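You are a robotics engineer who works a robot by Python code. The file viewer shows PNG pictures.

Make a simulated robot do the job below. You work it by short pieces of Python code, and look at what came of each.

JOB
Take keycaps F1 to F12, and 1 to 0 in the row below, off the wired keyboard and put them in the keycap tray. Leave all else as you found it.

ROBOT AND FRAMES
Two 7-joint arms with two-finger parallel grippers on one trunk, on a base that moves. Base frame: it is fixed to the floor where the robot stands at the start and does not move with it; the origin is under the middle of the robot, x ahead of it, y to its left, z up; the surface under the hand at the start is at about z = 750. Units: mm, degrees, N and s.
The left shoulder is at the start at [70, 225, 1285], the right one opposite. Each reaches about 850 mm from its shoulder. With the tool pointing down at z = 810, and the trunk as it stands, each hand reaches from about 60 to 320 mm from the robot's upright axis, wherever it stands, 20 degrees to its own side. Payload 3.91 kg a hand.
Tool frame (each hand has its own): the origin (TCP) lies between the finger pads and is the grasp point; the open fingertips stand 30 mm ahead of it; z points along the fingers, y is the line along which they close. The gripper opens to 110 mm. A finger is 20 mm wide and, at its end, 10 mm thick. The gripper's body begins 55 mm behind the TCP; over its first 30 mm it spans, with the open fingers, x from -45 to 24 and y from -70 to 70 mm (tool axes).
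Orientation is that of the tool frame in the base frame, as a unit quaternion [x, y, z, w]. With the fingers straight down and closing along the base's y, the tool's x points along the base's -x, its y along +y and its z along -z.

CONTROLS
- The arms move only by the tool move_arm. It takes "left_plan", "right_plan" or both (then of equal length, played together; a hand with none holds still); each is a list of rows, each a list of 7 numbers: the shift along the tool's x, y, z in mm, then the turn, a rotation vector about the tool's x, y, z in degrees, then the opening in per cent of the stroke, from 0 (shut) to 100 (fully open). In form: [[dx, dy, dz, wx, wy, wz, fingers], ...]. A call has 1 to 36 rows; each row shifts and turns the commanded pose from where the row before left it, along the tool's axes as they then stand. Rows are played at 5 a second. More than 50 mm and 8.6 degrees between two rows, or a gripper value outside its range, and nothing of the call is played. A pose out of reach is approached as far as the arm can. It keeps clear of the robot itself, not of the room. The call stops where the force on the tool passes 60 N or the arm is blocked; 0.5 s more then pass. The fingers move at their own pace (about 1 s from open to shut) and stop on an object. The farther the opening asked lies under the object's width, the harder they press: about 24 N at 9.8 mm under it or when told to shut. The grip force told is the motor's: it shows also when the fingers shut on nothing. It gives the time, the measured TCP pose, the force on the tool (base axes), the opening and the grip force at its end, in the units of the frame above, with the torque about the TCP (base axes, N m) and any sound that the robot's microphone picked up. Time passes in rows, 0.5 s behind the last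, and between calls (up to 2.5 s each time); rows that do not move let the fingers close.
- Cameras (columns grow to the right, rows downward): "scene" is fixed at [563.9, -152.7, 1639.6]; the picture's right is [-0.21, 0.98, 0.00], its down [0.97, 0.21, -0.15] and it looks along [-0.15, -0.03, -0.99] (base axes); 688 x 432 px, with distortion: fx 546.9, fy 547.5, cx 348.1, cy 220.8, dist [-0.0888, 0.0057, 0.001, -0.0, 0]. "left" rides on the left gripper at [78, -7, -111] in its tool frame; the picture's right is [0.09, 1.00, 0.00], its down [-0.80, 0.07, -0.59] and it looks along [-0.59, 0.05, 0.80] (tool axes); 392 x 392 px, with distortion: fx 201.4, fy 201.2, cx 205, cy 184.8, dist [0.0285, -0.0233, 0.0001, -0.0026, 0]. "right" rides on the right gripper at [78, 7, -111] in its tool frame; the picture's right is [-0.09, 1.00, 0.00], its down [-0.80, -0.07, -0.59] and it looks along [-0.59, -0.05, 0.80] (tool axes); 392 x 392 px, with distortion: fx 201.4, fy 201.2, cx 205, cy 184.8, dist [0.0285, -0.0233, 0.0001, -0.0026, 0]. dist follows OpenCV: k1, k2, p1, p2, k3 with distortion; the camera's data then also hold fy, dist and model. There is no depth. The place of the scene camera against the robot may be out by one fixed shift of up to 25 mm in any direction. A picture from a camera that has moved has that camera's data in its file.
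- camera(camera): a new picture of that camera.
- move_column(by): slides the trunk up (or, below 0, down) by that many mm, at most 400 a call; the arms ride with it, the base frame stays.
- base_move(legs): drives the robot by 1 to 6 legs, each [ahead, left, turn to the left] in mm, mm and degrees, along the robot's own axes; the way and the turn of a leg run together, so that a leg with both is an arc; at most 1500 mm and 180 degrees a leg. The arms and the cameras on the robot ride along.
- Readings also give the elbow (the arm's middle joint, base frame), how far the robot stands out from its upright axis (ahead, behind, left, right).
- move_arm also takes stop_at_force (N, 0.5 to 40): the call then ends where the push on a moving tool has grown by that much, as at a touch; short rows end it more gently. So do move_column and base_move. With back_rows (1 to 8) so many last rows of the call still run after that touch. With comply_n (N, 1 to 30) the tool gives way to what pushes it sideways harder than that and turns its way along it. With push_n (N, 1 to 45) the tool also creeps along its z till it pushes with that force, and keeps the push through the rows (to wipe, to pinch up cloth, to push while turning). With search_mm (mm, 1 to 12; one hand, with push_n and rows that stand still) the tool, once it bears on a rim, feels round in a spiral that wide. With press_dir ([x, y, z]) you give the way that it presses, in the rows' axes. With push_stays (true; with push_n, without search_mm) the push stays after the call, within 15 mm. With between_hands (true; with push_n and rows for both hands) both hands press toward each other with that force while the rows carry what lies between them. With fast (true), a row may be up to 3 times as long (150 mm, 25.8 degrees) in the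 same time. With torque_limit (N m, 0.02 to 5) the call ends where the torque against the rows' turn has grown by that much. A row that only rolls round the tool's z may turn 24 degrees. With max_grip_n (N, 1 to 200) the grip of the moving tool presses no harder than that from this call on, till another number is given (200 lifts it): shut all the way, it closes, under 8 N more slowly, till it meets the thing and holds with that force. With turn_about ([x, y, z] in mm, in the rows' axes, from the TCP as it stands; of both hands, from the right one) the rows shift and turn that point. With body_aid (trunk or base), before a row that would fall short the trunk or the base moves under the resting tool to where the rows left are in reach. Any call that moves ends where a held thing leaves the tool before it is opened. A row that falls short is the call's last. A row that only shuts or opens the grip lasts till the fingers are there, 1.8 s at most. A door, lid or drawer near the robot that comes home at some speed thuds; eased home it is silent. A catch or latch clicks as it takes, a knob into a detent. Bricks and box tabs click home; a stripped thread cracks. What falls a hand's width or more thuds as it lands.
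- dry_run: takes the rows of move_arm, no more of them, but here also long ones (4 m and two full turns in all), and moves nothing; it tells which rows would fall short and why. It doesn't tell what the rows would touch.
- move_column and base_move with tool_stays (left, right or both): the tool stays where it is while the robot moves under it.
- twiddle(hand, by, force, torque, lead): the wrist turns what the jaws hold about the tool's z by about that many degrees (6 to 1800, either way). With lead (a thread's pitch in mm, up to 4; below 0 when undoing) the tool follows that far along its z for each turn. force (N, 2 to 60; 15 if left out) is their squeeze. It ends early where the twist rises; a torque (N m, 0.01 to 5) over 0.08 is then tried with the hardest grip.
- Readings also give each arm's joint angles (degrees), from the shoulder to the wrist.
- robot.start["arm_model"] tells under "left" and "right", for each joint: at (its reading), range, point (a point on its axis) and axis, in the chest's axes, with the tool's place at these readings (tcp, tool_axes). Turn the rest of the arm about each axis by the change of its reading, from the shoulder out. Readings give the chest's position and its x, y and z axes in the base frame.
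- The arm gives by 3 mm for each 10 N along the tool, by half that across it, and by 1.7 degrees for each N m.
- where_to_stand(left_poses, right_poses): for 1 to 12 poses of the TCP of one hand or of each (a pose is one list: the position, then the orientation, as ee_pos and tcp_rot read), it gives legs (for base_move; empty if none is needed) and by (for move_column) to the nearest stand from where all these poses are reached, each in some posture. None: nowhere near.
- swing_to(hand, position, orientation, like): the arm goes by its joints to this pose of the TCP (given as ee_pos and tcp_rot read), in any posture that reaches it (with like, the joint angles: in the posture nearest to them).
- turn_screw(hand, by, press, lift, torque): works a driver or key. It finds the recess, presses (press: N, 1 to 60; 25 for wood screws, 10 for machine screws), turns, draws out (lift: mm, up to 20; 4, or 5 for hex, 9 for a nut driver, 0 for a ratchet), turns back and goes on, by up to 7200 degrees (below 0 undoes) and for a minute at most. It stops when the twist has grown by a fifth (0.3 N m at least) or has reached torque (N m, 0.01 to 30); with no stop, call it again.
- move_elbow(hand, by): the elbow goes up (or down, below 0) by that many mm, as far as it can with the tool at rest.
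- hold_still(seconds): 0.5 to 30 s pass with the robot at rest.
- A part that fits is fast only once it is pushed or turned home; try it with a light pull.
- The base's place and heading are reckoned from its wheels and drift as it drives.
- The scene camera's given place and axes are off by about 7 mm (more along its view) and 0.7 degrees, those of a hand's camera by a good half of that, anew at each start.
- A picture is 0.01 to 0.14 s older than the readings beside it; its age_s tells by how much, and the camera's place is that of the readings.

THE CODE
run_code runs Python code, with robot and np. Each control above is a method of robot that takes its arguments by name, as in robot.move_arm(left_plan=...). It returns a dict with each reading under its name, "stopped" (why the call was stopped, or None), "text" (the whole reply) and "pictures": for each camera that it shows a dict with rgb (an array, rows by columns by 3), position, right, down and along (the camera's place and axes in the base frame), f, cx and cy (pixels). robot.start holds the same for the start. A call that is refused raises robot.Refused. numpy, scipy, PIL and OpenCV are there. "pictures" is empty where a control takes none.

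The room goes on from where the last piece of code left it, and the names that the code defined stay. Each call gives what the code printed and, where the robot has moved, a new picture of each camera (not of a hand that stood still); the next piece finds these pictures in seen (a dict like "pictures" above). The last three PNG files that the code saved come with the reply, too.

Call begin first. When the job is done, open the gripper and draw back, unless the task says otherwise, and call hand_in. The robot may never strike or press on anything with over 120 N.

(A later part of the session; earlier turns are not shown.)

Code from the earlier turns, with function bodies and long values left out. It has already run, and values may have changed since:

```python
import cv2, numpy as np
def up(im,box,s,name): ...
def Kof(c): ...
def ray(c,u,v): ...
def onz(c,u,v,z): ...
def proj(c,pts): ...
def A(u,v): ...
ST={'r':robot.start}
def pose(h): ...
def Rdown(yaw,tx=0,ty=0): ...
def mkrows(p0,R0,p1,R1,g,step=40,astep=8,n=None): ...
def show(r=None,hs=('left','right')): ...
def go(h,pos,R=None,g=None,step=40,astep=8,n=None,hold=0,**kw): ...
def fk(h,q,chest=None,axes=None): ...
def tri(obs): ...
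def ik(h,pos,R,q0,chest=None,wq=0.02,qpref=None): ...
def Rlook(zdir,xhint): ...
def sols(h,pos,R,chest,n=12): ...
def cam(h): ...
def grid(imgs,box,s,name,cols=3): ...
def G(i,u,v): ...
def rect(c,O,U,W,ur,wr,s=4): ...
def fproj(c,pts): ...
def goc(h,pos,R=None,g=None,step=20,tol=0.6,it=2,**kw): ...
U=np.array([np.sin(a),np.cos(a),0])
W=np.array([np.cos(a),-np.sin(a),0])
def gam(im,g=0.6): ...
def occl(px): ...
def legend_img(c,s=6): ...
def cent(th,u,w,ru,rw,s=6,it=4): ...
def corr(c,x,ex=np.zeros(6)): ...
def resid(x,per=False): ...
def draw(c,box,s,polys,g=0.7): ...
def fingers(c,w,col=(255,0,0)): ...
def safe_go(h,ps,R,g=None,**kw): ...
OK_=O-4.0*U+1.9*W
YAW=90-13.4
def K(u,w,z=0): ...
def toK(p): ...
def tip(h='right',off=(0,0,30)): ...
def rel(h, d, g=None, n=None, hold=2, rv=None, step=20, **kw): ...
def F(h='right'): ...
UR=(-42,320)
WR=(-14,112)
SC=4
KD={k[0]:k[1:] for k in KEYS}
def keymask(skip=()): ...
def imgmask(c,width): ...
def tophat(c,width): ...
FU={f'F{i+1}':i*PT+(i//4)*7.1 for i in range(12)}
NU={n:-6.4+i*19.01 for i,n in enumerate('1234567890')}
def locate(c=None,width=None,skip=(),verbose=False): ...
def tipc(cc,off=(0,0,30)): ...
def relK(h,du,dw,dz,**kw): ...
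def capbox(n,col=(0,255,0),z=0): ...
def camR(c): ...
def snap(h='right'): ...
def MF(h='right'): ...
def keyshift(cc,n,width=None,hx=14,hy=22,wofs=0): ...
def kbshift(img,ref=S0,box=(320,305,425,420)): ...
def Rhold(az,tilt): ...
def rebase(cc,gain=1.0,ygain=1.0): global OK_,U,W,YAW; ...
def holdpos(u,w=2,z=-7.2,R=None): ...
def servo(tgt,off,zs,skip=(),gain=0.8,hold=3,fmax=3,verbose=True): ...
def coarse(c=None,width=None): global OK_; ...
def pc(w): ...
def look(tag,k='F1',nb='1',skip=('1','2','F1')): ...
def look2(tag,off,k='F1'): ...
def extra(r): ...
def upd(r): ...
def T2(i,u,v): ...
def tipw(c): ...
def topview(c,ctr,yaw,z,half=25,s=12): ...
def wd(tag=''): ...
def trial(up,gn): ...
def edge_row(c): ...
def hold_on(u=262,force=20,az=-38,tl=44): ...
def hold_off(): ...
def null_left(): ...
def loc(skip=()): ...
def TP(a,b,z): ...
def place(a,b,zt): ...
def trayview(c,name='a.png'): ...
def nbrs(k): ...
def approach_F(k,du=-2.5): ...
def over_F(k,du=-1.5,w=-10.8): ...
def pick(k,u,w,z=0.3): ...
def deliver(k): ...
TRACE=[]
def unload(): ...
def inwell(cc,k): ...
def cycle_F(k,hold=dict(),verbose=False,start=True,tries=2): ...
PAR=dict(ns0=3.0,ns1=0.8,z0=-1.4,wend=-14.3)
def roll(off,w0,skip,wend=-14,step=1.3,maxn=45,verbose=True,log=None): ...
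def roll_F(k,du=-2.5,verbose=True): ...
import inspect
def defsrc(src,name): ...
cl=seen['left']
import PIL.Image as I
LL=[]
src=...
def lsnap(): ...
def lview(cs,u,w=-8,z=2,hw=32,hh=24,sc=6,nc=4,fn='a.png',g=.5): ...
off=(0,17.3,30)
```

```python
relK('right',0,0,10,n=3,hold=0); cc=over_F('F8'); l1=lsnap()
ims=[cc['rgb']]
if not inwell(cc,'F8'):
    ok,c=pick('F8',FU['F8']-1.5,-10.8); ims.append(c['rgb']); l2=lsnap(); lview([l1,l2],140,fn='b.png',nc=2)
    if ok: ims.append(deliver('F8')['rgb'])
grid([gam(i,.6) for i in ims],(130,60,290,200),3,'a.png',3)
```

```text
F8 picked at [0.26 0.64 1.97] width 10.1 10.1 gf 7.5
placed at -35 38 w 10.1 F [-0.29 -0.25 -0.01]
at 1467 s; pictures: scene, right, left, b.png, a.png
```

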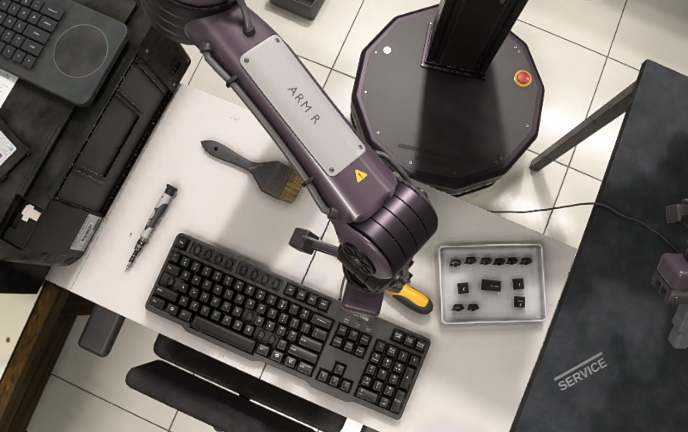

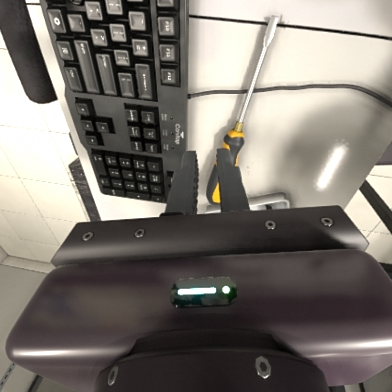

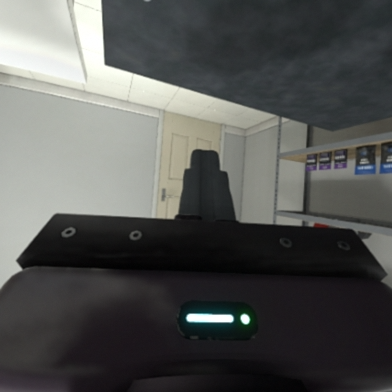

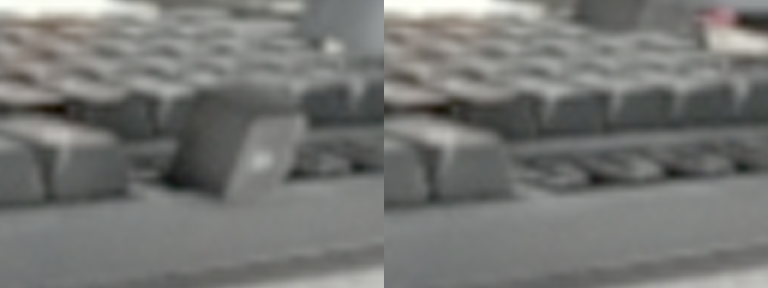

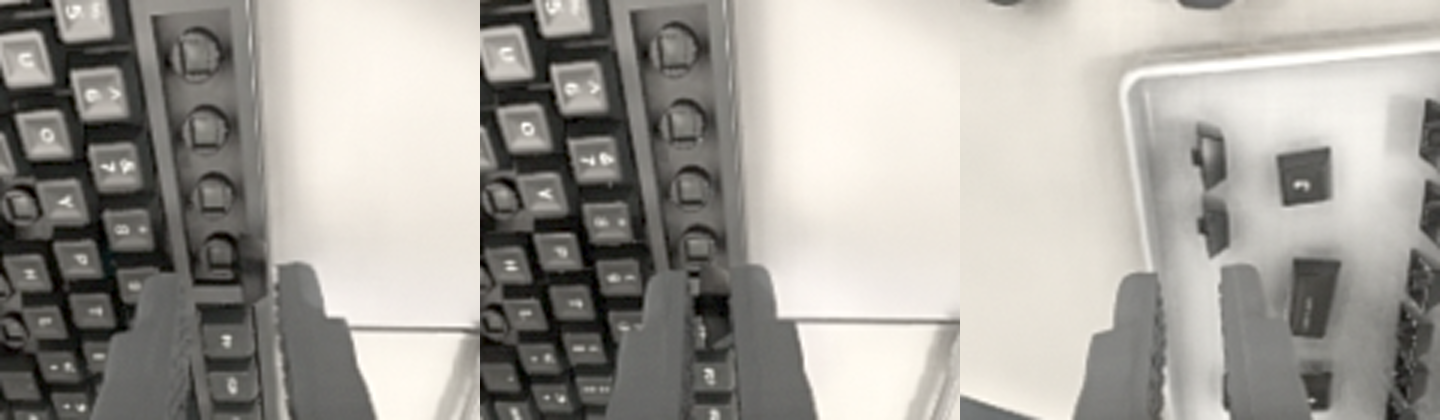

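```python
print([(n,round(a),round(b)) for n,(a,b,_) in KD.items() if a>150 and b<30])
c=seen['right']; print(UR,WR,SC)
I.fromarray(cv2.resize(gam(seen['scene']['rgb'],.6)[270:425,270:440],None,fx=6,fy=6,interpolation=cv2.INTER_CUBIC)).save('a.png')
I.fromarray(cv2.resize(gam(c['rgb'],.6)[30:210,40:220],None,fx=5,fy=5,interpolation=cv2.INTER_CUBIC)).save('b.png')
```

```text
[('F9', 166, 0), ('F10', 185, 0), ('F11', 204, 0), ('F12', 223, 0), ('0', 165, 26), ('minus', 184, 26), ('eq', 203, 26), ('bs', 232, 26), ('nav00', 267, 26), ('nav10', 286, 26), ('nav20', 305, 26)]
(-42, 320) (-14, 112) 4
at 1467 s; pictures: a.png, b.png
```

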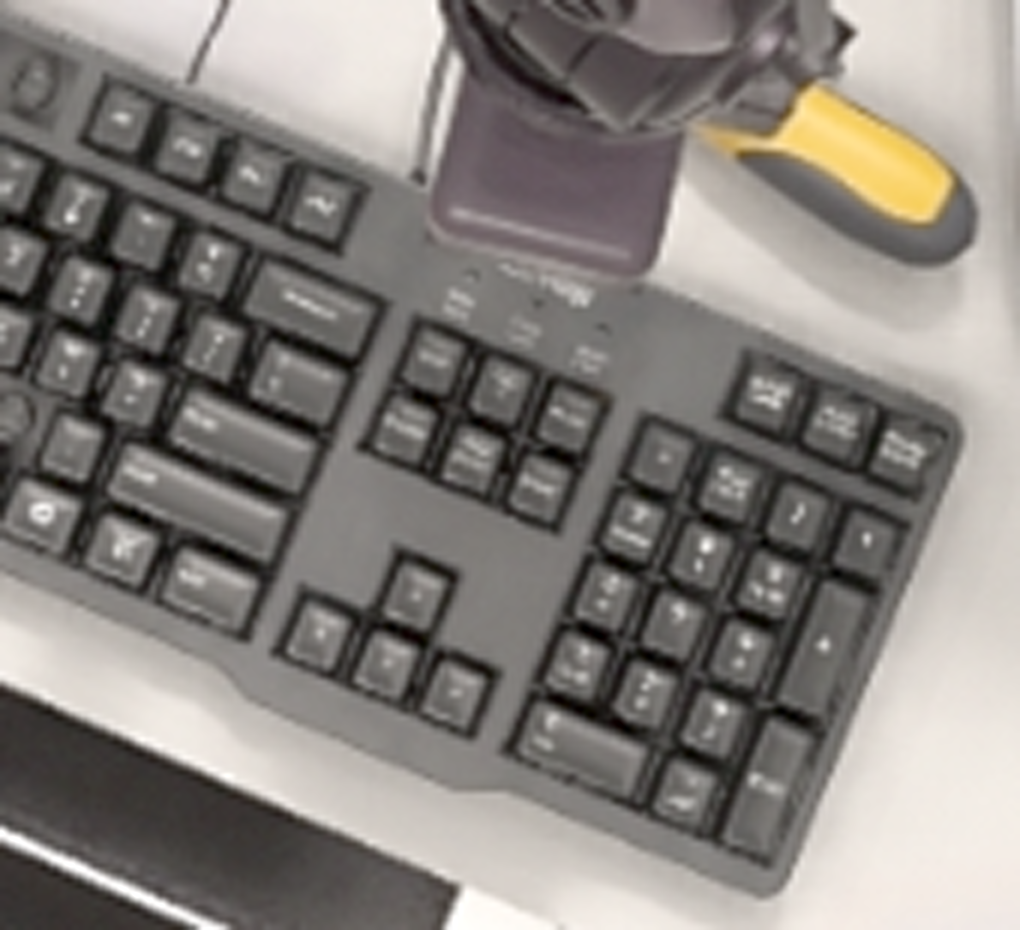

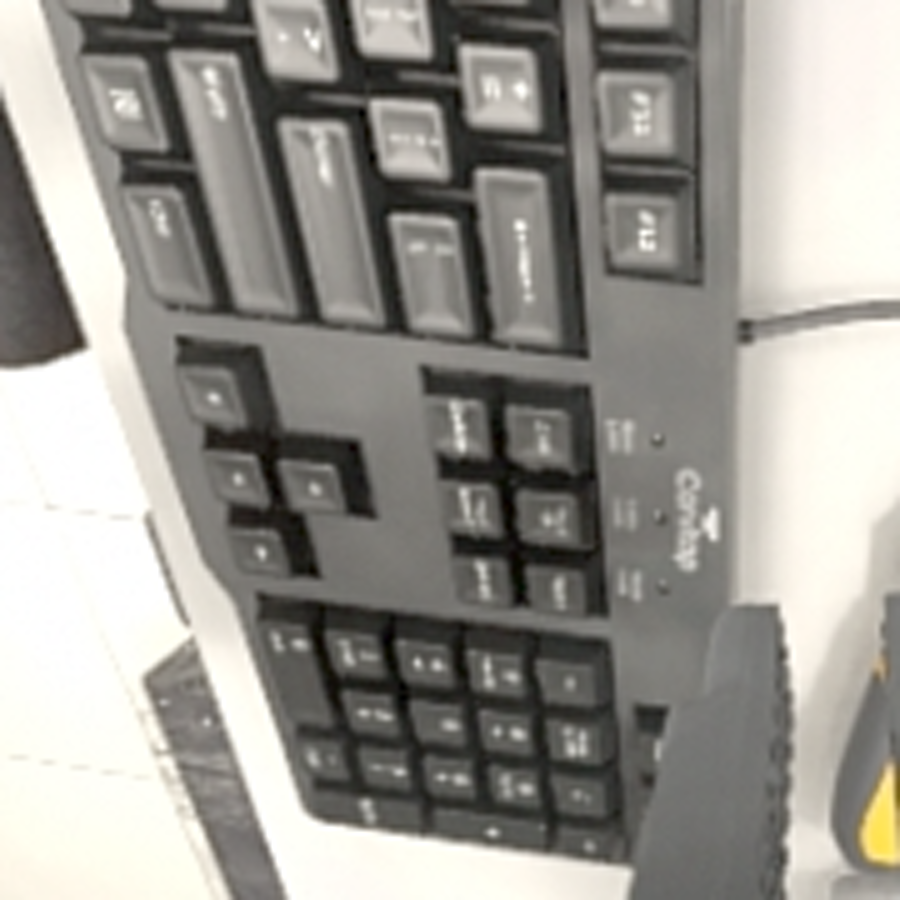

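```python
from scipy.spatial import cKDTree
def boxpts(x,y,z,d=6):
    g=np.stack(np.meshgrid(*[np.linspace(a,b,max(2,int((b-a)/d)+1)) for a,b in (x,y,z)]),-1).reshape(-1,3); return g
GP=np.vstack([boxpts((-10,10),(-22,22),(-55,30)),boxpts((-45,26),(-75,75),(-110,-55)),boxpts((24,100),(-28,28),(-140,-90)),boxpts((-52,52),(-52,52),(-300,-110),8)])
def gpts(p,R): return p+R.apply(GP)
def clear(pl,Rl,pr,Rr): return cKDTree(gpts(pl,Rl)).query(gpts(pr,Rr))[0].min()
Rr=Rdown(YAW,10,0)
for ur,uh,az,tl in [(137.6,275,-38,44),(163.7,305,-38,44),(182.7,320,-38,44),(201.7,320,-38,44),(220.7,320,-38,44),(220.7,320,-50,44),(220.7,320,-60,44),(220.7,320,-70,44),(220.7,315,-60,48)]:
    Rl=Rhold(az,tl); pl=holdpos(uh,2,R=Rl)
    d=min(clear(pl,Rl,K(ur,w,z)-Rr.apply([0,17.3,30]),Rr) for w,z in[(9,-1),(-16,10),(-30,0)])
    print(ur,uh,az,tl,round(d,1),'lowest',gpts(pl,Rl)[GP[:,2]<-54][:,2].min().round())
for az in(-38,-50,-60,-70):
    Rl=Rhold(az,44); pl=holdpos(320,2,R=Rl); p0,R0=pose('left')
    print(az,robot.dry_run(left_plan=mkrows(p0,R0,pl,Rl,0,40,8,None))['text'][:300])
```

```text
137.6 275 -38 44 34.3 lowest 790.0
163.7 305 -38 44 38.2 lowest 790.0
182.7 320 -38 44 34.2 lowest 790.0
201.7 320 -38 44 15.3 lowest 790.0
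220.7 320 -38 44 1.1 lowest 790.0
220.7 320 -50 44 8.1 lowest 790.0
220.7 320 -60 44 19.6 lowest 790.0
220.7 320 -70 44 32.1 lowest 790.0
220.7 315 -60 48 19.9 lowest 779.0
-38 every row is in reach
-50 every row is in reach
-60 every row is in reach
-70 every row is in reach
at 1467 s; pictures: scene
```

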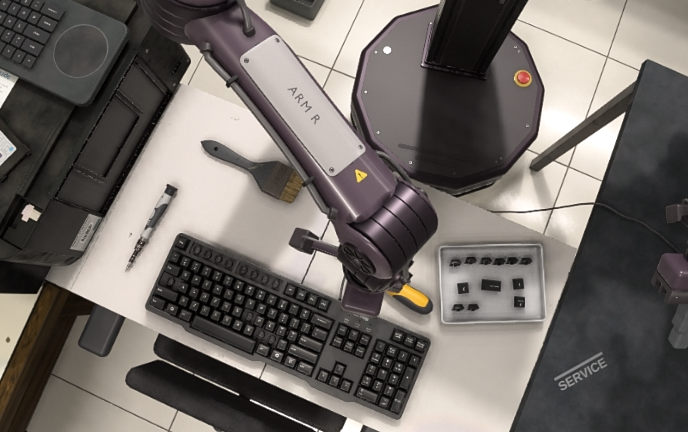

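```python
PAR.update(tx=16,wend=-15.2,z0=-1.2)
defsrc(inspect.getsource(roll_F).replace('Rdown(YAW,10,0)',"Rdown(YAW,PAR['tx'],0)"),'roll_F')
defsrc(inspect.getsource(approach_F).replace('Rdown(YAW,10,0)',"Rdown(YAW,PAR['tx'],0)"),'approach_F')
defsrc('''def unload():
    for i in range(14):
        f=MF(); relK('right',0.15*f[0],0.1 if i<3 else 0,0.5,hold=2)
        if f[2]<0.5 and i>2: break
    LL.append(lsnap())
    relK('right',0,0,3,n=6,hold=0); relK('right',0,0,10,n=3,hold=0); LL.append(lsnap())
''','unload')
defsrc('''def cycle_F(k,hold=dict(u=318,az=-70),verbose=False,start=True,tries=2):
    if start:
        approach_F(k)
        if hold is not None: hold_on(**hold); null_left()
    ok=False
    for tr in range(tries):
        LL.clear()
        log,t,snd=roll_F(k,verbose=verbose)
        good=t[1]<=PAR['wend']+0.7 and MF()[2]>1.2
        if not good and not verbose: print('\\n'.join(TRACE))
        unload(); cc=over_F(k); ims=[cc['rgb']]
        lview(LL[:-6:2][-10:]+LL[-6:],FU[k],fn='b.png',hw=44,hh=33,sc=4)
        if inwell(cc,k): print(k,'is in its well'); good=False; continue
        break
    if good:
        ok,c=pick(k,FU[k]-1.5,-10.8); ims.append(c['rgb'])
        if ok: ims.append(deliver(k)['rgb'])
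    else: ims=[c['rgb'] for c in log[-5:]]+ims
    grid([gam(i,.6) for i in ims],(130,60,290,200),3,'a.png',3)
    print(k,'good',good,'ok',ok,'kb',OK_-KB0[0],YAW,datetime.datetime.utcnow())
    return ok
''','cycle_F')
Rr=Rdown(YAW,16,0);Rl=Rhold(-70,44); pl=holdpos(318,2,R=Rl)
print([round(clear(pl,Rl,K(u,w,z)-Rr.apply([0,17.3,30]),Rr)) for u in(164,221) for w,z in[(9,-1),(-16,10),(-30,0)]])
approach_F('F9'); hold_on(u=318,az=-70); null_left()
```

```text
[86, 87, 87, 30, 30, 30]
hold [318.16   7.19  -6.48] [ 0.21 -4.8  19.7 ]
left [ 0.56 -0.28 18.88]
at 1484 s; pictures: scene, right, left
```

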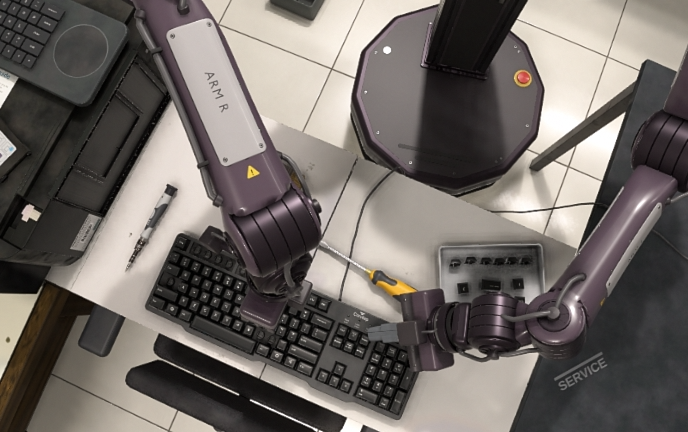

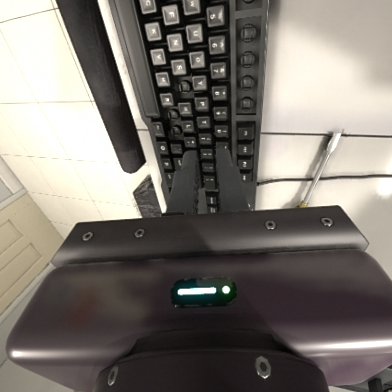

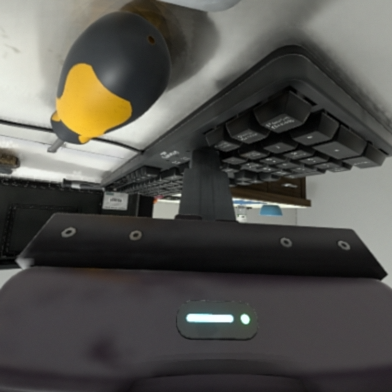

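```python
defsrc(inspect.getsource(hold_on).replace('holdpos(u,4,','holdpos(u,w,').replace('4-t[1]','w-t[1]').replace('tl=44)','tl=44,w=-1)'),'hold_on')
ok=cycle_F('F9',start=False,verbose=True)
```

```text
above [-1.9   9.75  3.44]
0 [164.99   7.92  -1.89] [ 1.51  0.77 -0.01] 18.1 [-0.4  0.5] []
1 [164.82   7.71  -2.04] [0.65 1.61 0.21] 17.9 [-0.43  0.84] []
2 [164.9    7.62  -2.25] [0.15 2.65 1.06] 17.7 [-0.41  0.77] []
   >> ['heard: pop']
3 [164.64   5.87  -1.29] [0.08 0.61 0.51] 16.4 [0.34 0.56] ['heard: pop']
4 [164.58   4.98  -0.9 ] [0.12 0.4  0.79] 15.7 [-0.96  0.88] []
5 [164.66   4.54  -0.64] [-0.14  1.66  1.05] 15.4 [-0.96  0.76] []
6 [164.79   3.44   0.86] [0.14 2.09 1.91] 15.1 [-0.61  0.13] []
7 [164.79   3.45   0.87] [0.58 2.8  1.63] 15.1 [-0.61  0.12] []
8 [164.8    2.38   2.44] [0.75 2.67 2.04] 15.1 [0.21 0.11] []
9 [164.82   1.51   3.46] [0.22 3.06 2.34] 15.1 [-0.24  1.01] []
10 [164.42   0.35   4.8 ] [0.74 1.88 2.86] 15.3 [-0.98  0.62] []
11 [164.3   -0.05   5.09] [0.81 2.28 2.23] 15.3 [-0.82  1.1 ] []
12 [164.3   -0.65   5.53] [-0.44  2.05  2.87] 15.3 [0.13 0.68] []
13 [164.34  -1.75   6.19] [-0.35  2.16  3.07] 15.2 [-0.12  1.2 ] []
14 [164.29  -3.36   7.18] [-0.44  1.53  3.15] 15.4 [-0.64 -0.03] []
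15 [164.32  -4.57   7.79] [-0.21  0.89  2.68] 15.5 [-0.38  0.92] []
16 [164.25  -6.17   8.21] [0.47 0.68 2.14] 15.5 [-1.11 -0.56] []
17 [164.23  -7.53   8.36] [-0.85  0.99  4.23] 15.4 [-0.57  0.73] []
18 [164.23  -8.98   8.63] [-1.01  0.51  4.43] 15.5 [-0.81  0.95] []
19 [164.21 -10.08   8.92] [-0.96 -0.03  4.52] 15.8 [-0.43  0.43] []
20 [164.24 -10.91   8.85] [-0.4   0.16  3.86] 15.8 [0.14 0.13] []
21 [164.26 -11.62   8.82] [-0.01  0.63  3.79] 15.9 [-1.04 -0.07] []
22 [164.31 -13.43   8.86] [0.28 0.28 3.51] 16.2 [-0.09  1.32] []
23 [164.19 -15.2    9.38] [0.15 0.53 2.44] 17.3 [-0.41  0.84] []
F9 end [ -2.01 -15.2    9.38] [0.15 0.53 2.44] ['heard: pop']
F9 picked at [-0.24 -0.12  0.79] width 10.4 10.4 gf 4.7
placed at -12 38 w 10.4 F [-0.6  -0.03 -0.23]
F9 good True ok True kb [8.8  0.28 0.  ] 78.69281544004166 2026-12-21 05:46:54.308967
at 1539 s; pictures: scene, right, left, b.png, a.png
```

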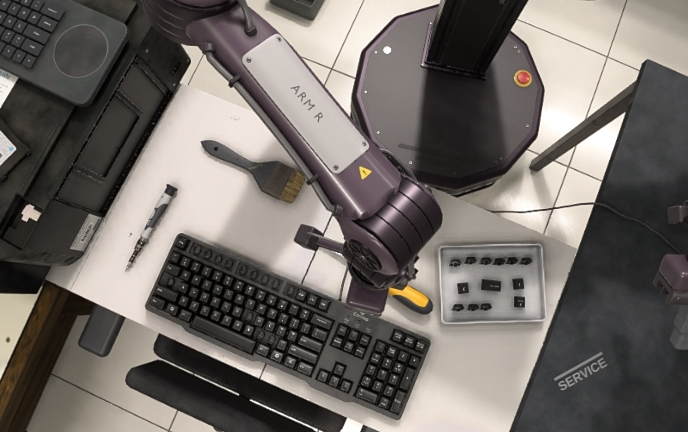

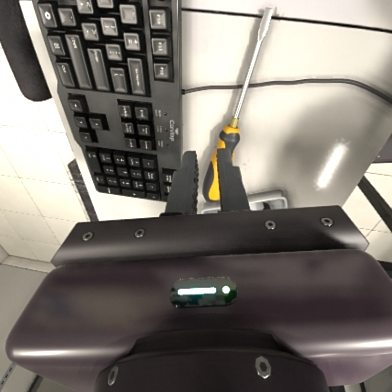

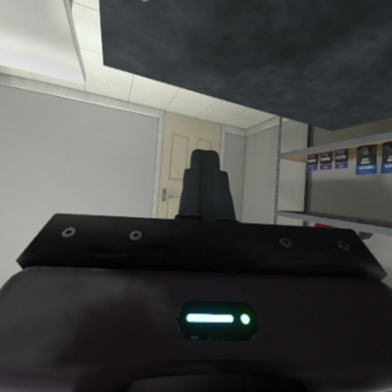

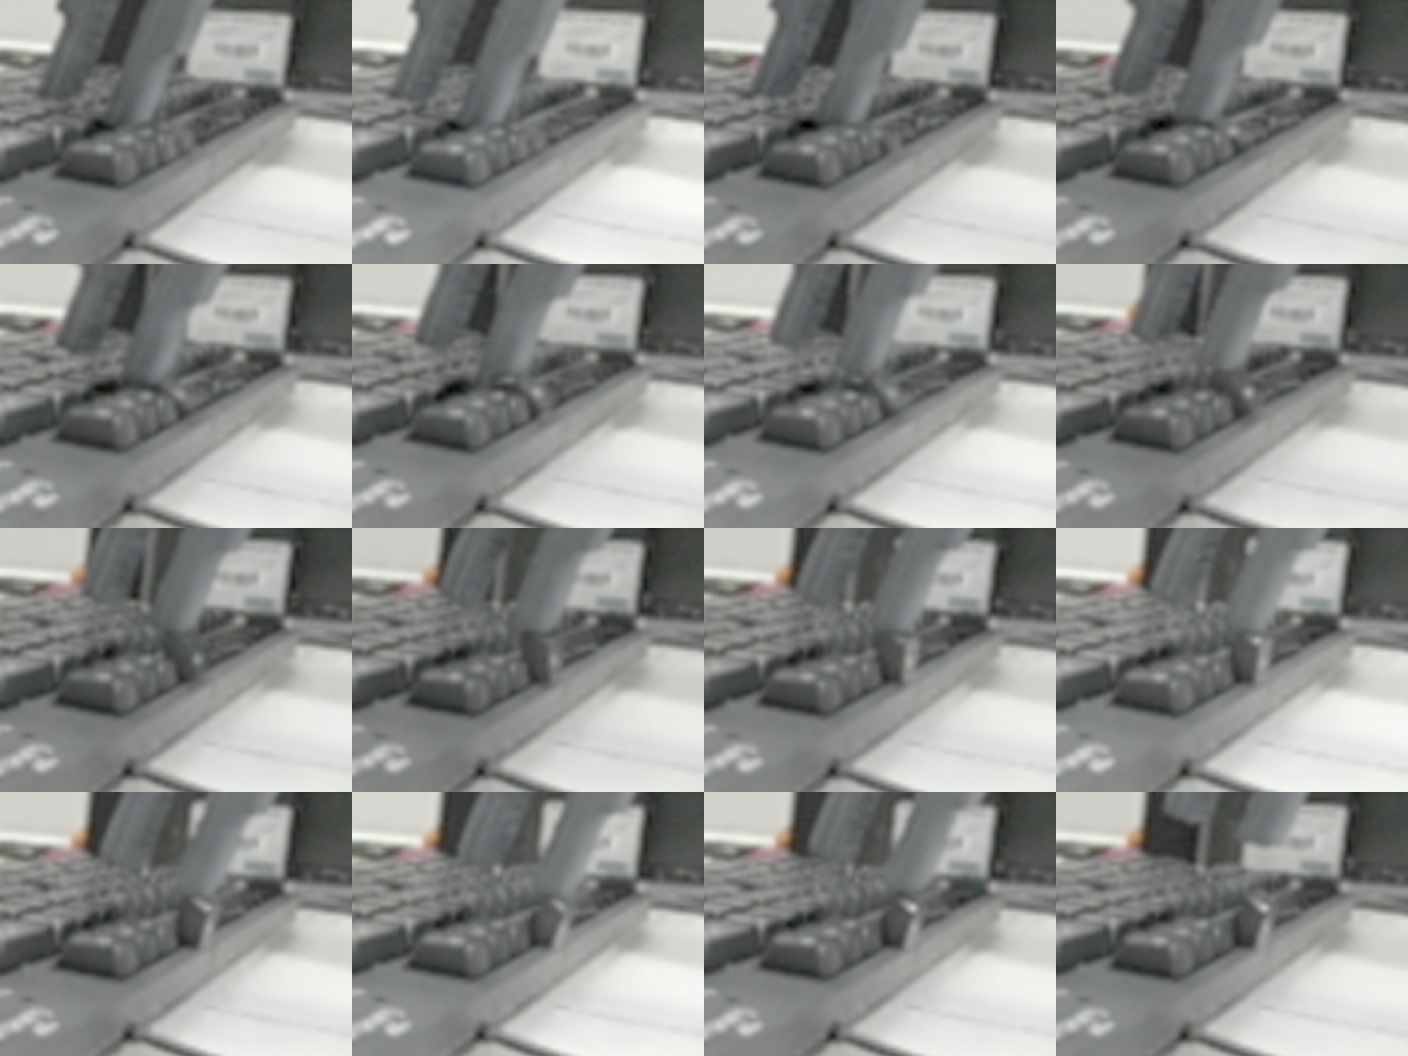

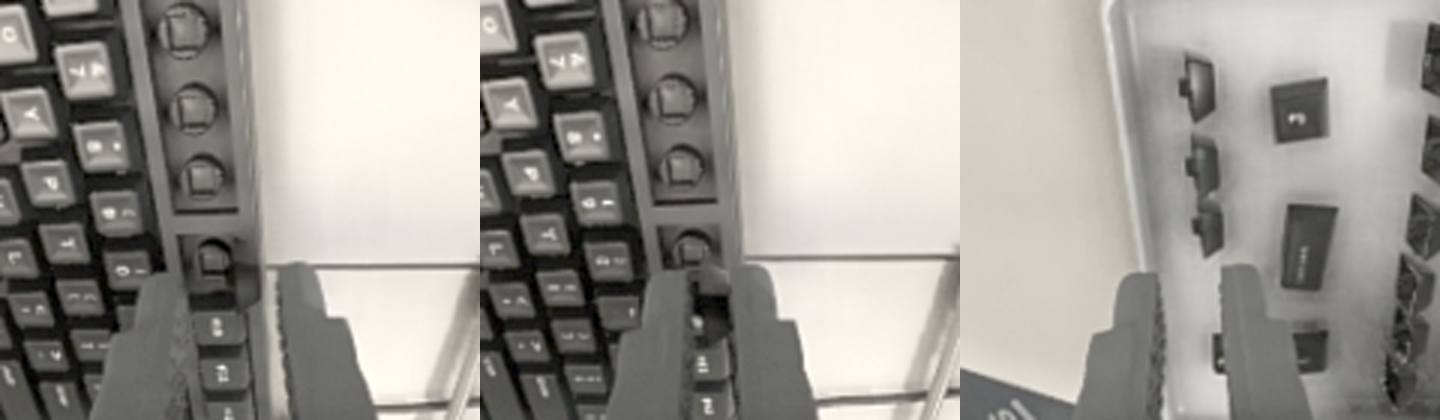

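```python
ok=cycle_F('F10')
```

```text
hold [318.54  -0.97  -5.95] [ 3.77 -4.6  18.78]
left [-0.12 -0.87 17.62]
above [-2.86  9.55  5.04]
   >> ['heard: click']
   >> ['heard: click']
F10 end [ -2.71 -15.6    9.47] [-0.68  0.61  4.21] ['heard: click']
F10 is in its well
above [-3.1   8.87  4.29]
   >> ['heard: click']
F10 end [ -2.46 -15.08   8.81] [-0.82  1.15  3.04] ['heard: click']
F10 picked at [0.57 0.41 0.49] width 10.4 10.4 gf 5.1
placed at 11 38 w 10.4 F [-0.37  0.26  0.44]
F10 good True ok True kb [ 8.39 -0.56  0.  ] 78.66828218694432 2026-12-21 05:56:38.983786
at 1646 s; pictures: scene, right, left, b.png, a.png
```

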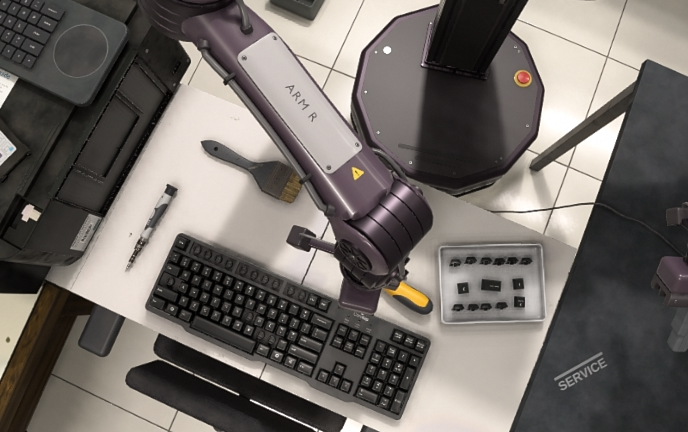

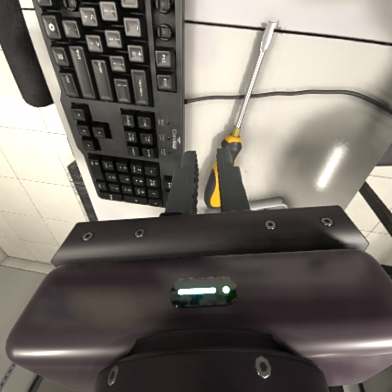

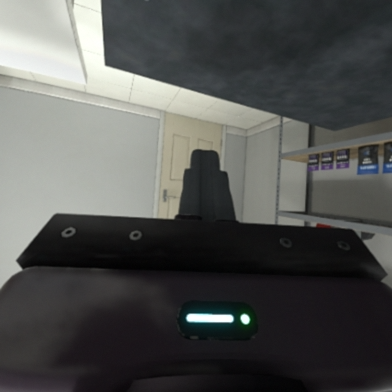

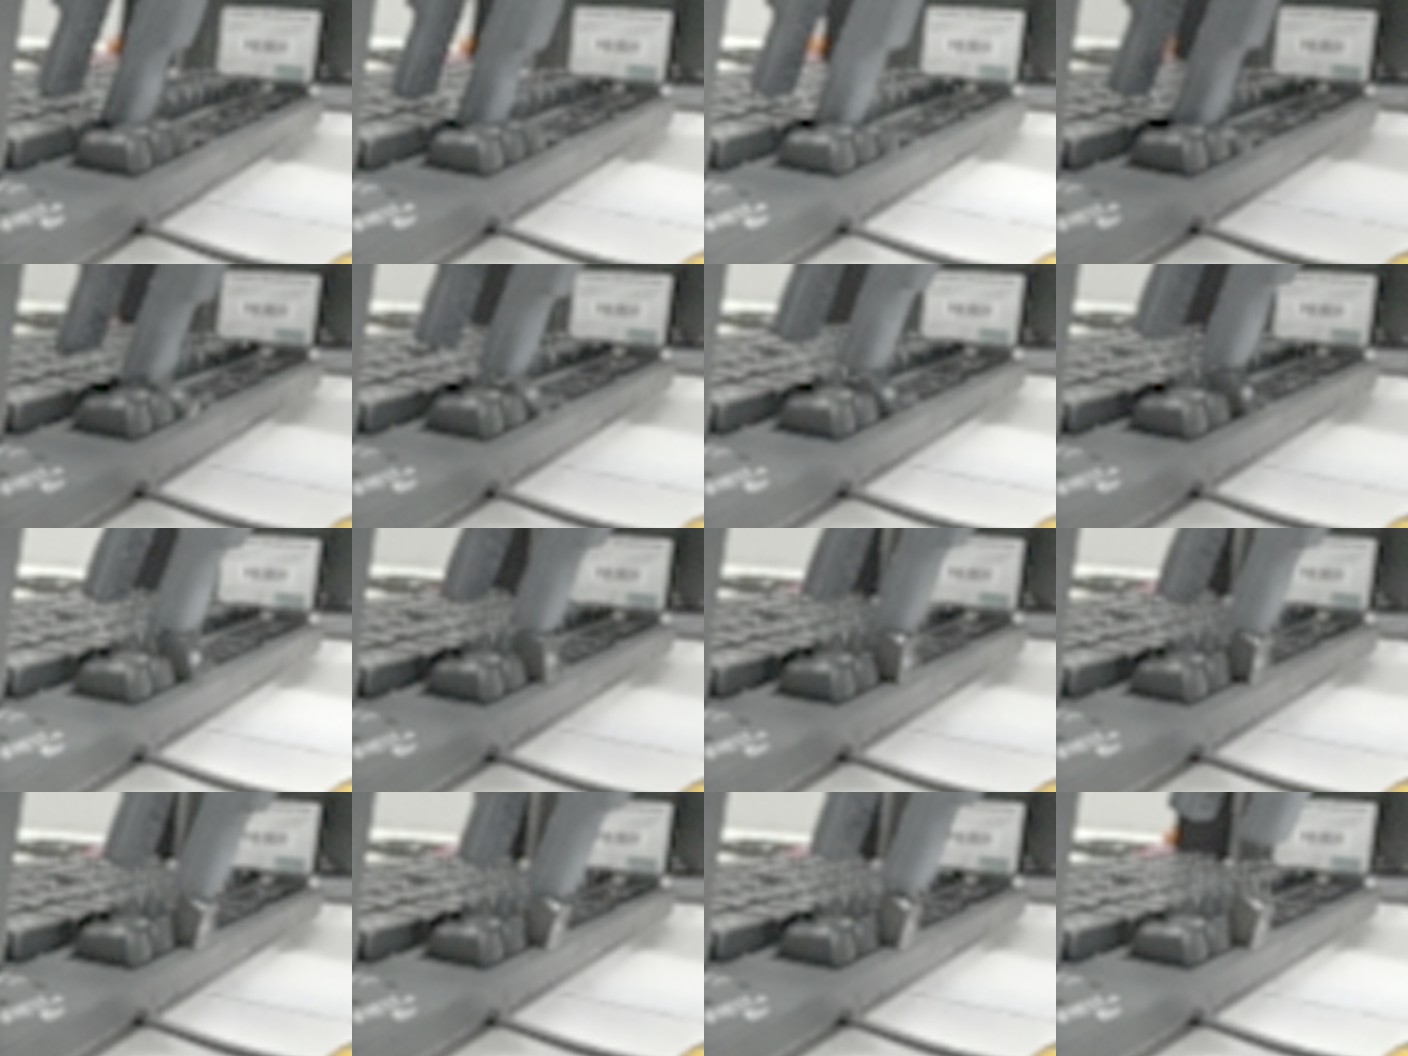

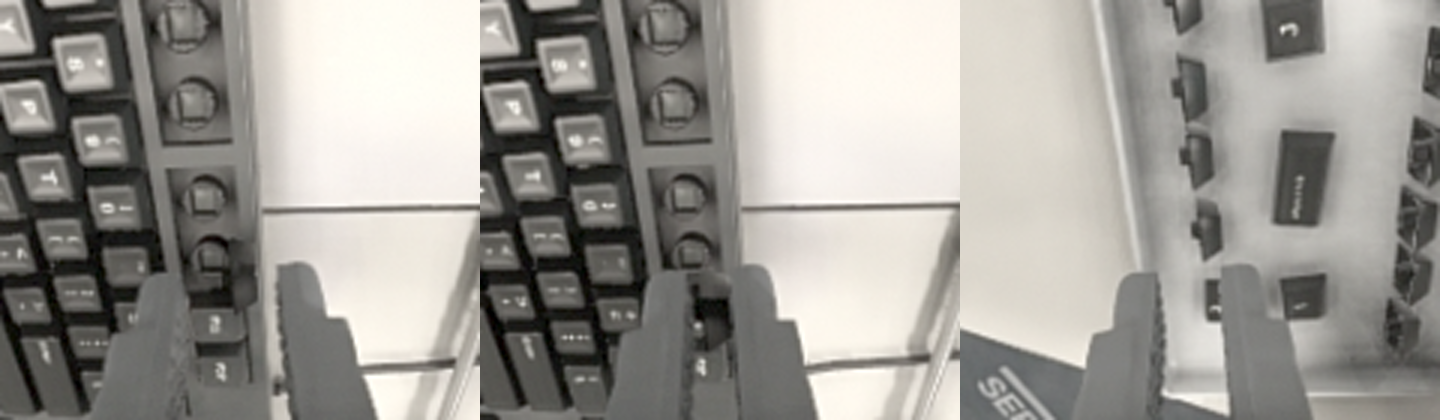

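```python
src=inspect.getsource(roll_F).replace("""    relK('right',0,0,PAR['z0']-t[2],hold=3,step=2)
""","""    relK('right',0,0,1.2-t[2],hold=3,step=2); cc=loc(sk); t=tipc(cc,off)
    relK('right',0,0,0.8*(PAR['z0']-t[2]),hold=3,step=1); cc=loc(sk); t=tipc(cc,off); print('down',t-[u,0,0],MF())
""")
defsrc(src,'roll_F')
defsrc(inspect.getsource(roll).replace("LL.append(lsnap())","(i%3==0 or t[1]-w0<-12) and LL.append(lsnap())"),'roll')
defsrc(inspect.getsource(cycle_F).replace("LL[:-6:2][-10:]+LL[-6:]","LL[-12:]"),'cycle_F')
ok=cycle_F('F11')
```

```text
hold [317.97  -0.43  -6.08] [ 0.53 -3.94 19.42]
left [-0.88 -1.11 18.12]
above [-1.81  9.23  4.8 ]
down [-1.94  8.91  0.12] [-0.14 -0.02 -0.14]
   >> ['heard: pop, click']
F11 end [ -1.9  -15.27   8.57] [-0.78  0.48  4.36] ['heard: pop, click']
F11 picked at [0.59 0.73 1.09] width 10.5 10.5 gf 5.9
placed at -58 -19 w 10.5 F [-0.16 -0.01  1.02]
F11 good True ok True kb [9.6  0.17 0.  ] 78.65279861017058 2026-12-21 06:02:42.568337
at 1719 s; pictures: scene, right, b.png, a.png
```

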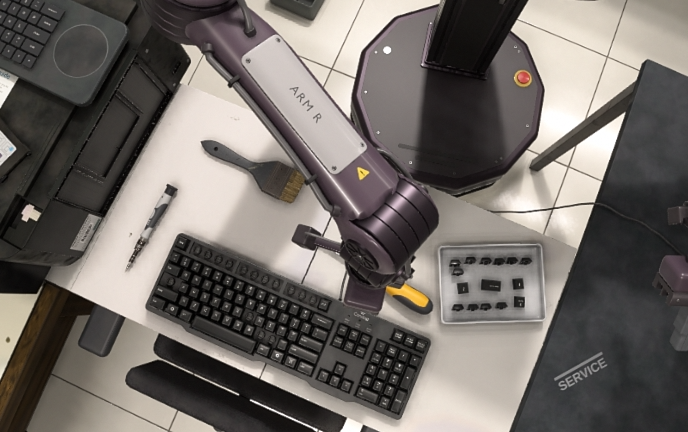

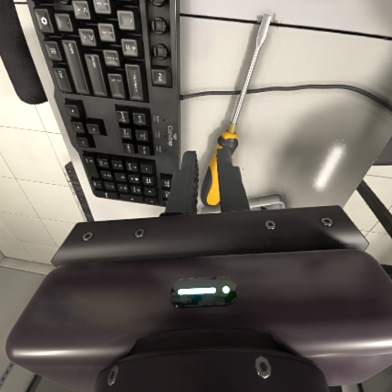

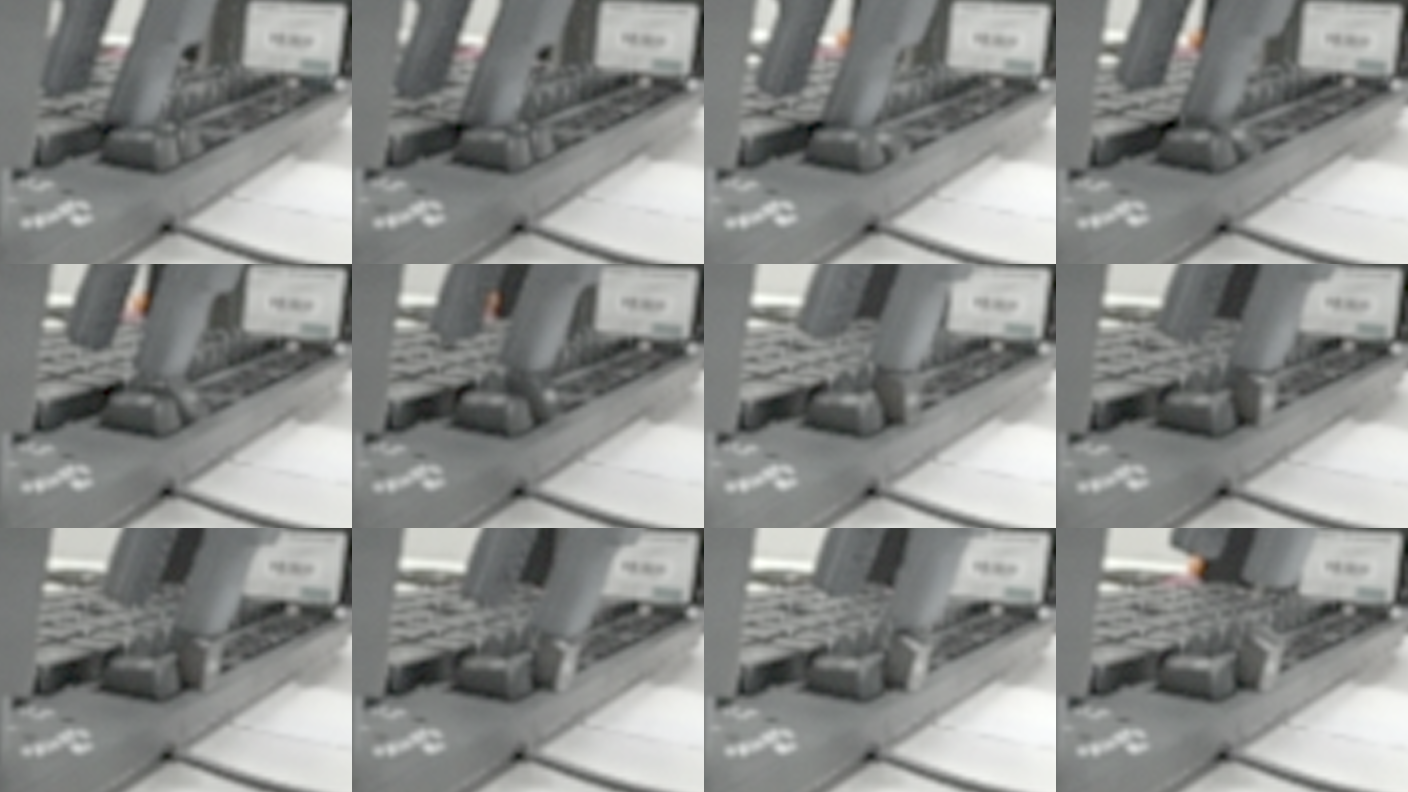

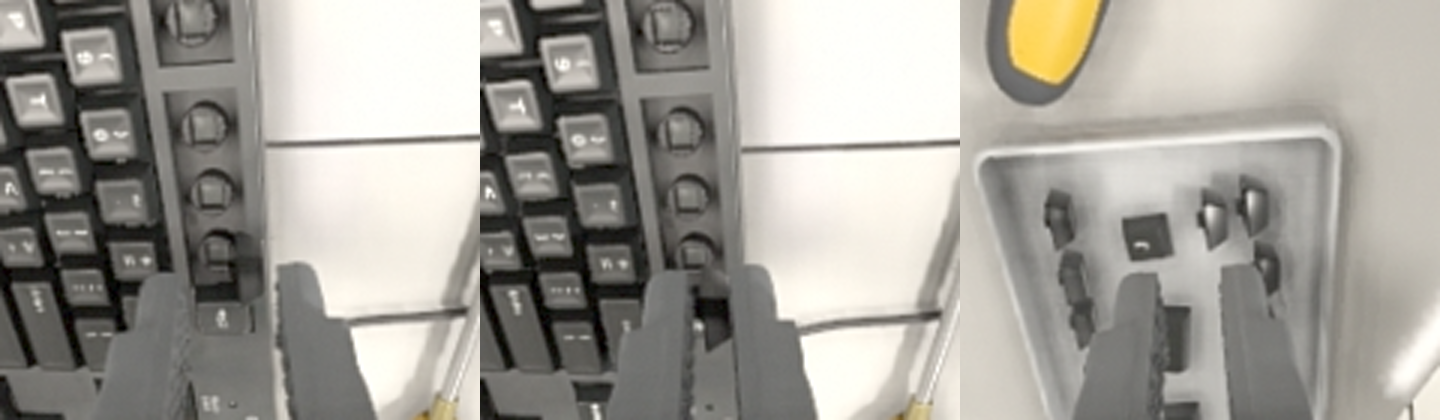

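```python
ok=cycle_F('F12')
```

```text
hold [317.33  -1.95  -6.13] [ 1.49 -4.64 18.7 ]
left [-0.49 -1.47 19.11]
above [-2.36  9.46  3.93]
down [-3.    8.98 -0.02] [ 0.29  0.25 -0.25]
   >> ['heard: pop, click']
F12 end [ -2.74 -14.93   8.98] [-1.78  0.48  4.17] ['heard: pop, click']
F12 picked at [ 0.24 -0.38  0.02] width 10.1 10.1 gf 5.2
placed at -35 -19 w 10.1 F [-0.21  0.02  0.14]
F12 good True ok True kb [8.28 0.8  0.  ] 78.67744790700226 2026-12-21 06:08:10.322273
at 1790 s; pictures: scene, right, b.png, a.png
```

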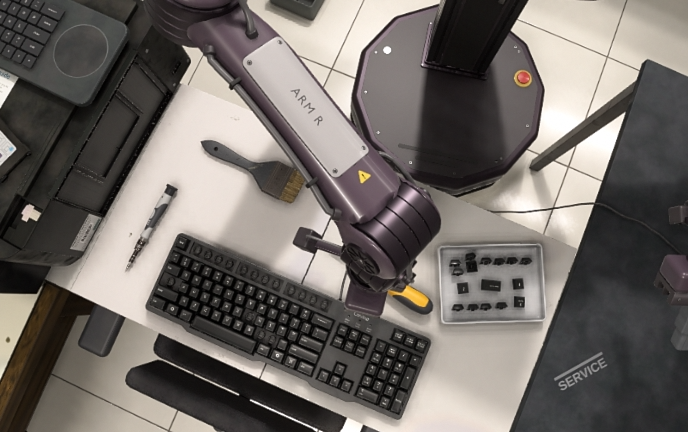

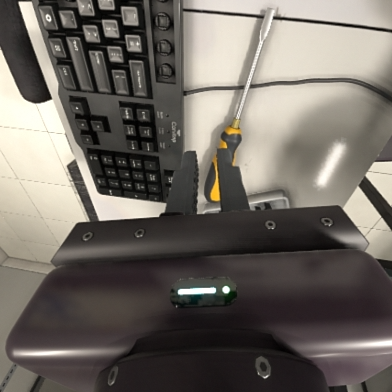

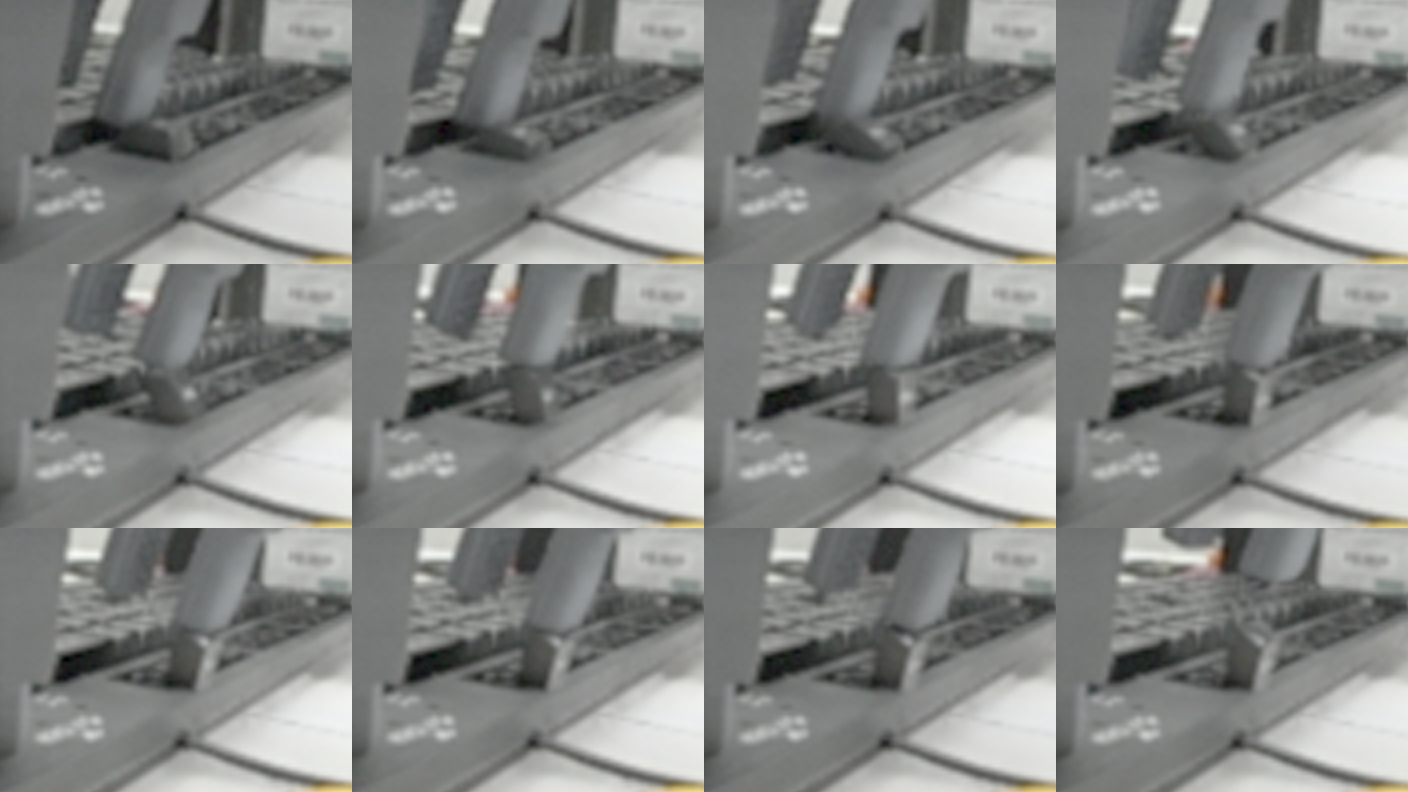

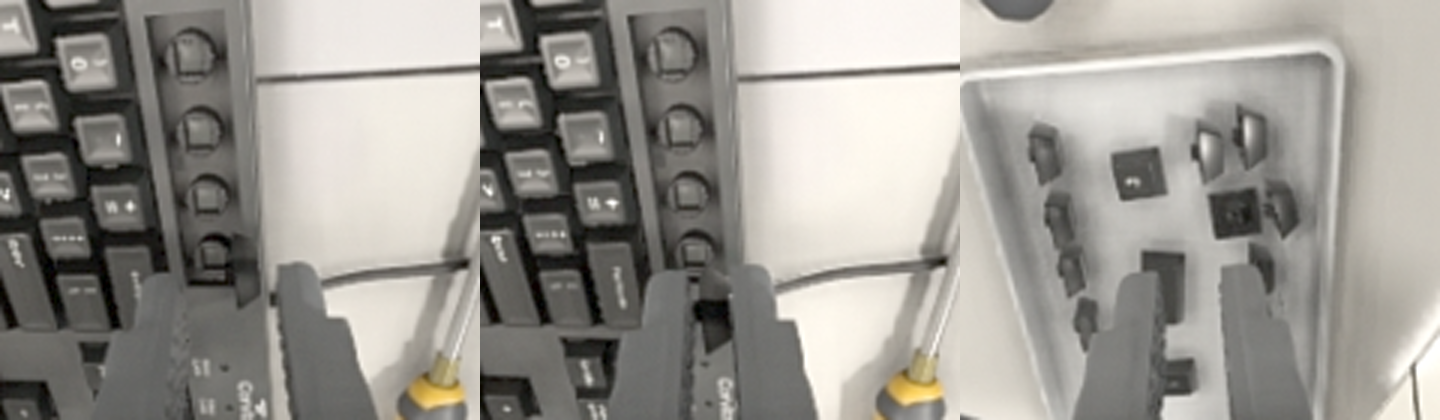

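```python
print(KD['1'],KD['0'],[(n,round(a,1),round(b,1)) for n,(a,b,_) in KD.items() if a<60 and 30<b<50], OK_)
OFFD=(10,17.3,30)
R=Rdown(YAW,18,-18); p0,R0=pose('right')
print(robot.dry_run(right_plan=mkrows(p0,R0,K(NU['1'],34,5)-R.apply(OFFD),R,pc(14),40,8,None))['text'][:300])
R1=Rdown(YAW,16,0)
go('right',K(NU['1'],34,60)-R1.apply((0,17.3,30)),R1,pc(14),step=35,hold=2)
cc=loc(); rebase(cc,0.8,0.5); print(cc['n'],cc['ex'])
go('right',K(NU['1'],34,20)-R1.apply((0,17.3,30)),R1,pc(14),step=15,hold=2)
cc=loc(); print(cc['n'],cc['ex'],cc['err'])
go('right',K(NU['1'],34,20)-R.apply(OFFD),R,pc(14),step=15,hold=2)
for i in range(2):
    cc=loc(); print(cc['n'],cc['ex'],cc['err'],cc['names'],tipc(cc,OFFD))
print(ST['r']['text'][:900])
```

```text
(-6.349999999999998, 25.5, 1) (165.1, 25.5, 1) [('tab', -20.6, 44.5), ('q0', 3.2, 44.5), ('q1', 22.2, 44.5), ('q2', 41.3, 44.5)] [ 564.3  -405.13  773.  ]
every row is in reach
5 [-2.29  0.34  0.14  0.   -0.   -0.36]
5 [-0.12  0.57 -0.28 -0.    0.05  0.16] 0.04494298239450246
7 [-0.12  0.15 -1.02 -0.01  0.02  0.05] 0.042724721668804484 ['Esc', 'grave', '1', 'tab', 'a0', 'lsh', 'win'] [-6.68 34.14 20.08]
7 [-0.12  0.15 -1.01 -0.01  0.03  0.05] 0.04790037437446415 ['Esc', 'grave', '1', 'tab', 'a0', 'lsh', 'win'] [-6.68 34.14 20.08]
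time: 1795.7
left_ee_pos: [537.9, 299.4, 929.5]
left_tcp_rot: [-0.078, 0.895, 0.038, 0.437]
left_ft_force: [-0.1, 0.7, 0.0]
left_mean force: [-0.04, -0.07, -0.02]
left_moment: [-0.03, 0.0, -0.02]
left_gripper_width: 0.0
left_grasp_force: 18.8
left_joint angles: [9.9, 42.8, 0.6, 123.6, -64.1, -63.0, 96.9]
left_elbow: [125.4, 430.1, 927.5]
right_ee_pos: [604.8, -418.9, 829.5]
right_tcp_rot: [-0.64, 0.736, -0.022, 0.219]
right_ft_force: [-0.6, -0.9, -0.6]
right_mean force: [0.03, 1.02, -0.07]
right_moment: [0.01, 0.02, 0.01]
right_gripper_width: 14.4
right_grasp_force: 0.1
right_joint angles: [99.3, 61.0, -119.5, 72.1, -46.1, 19.6, 26.4]
right_elbow: [230.1, -479.7, 1157.1]
right joints allow a turn about the tool's z of: [160.0, -210.0]
trunk travel left (down, up): [-637.0, 303.0]
robot x, y, heading: [-3.9, 0.7, -0.2]
stands out: [640.0, 265.0, 507.0, 550.0]
chest position: [4.0, -1.3, 1
at 1796 s; pictures: scene, right
```

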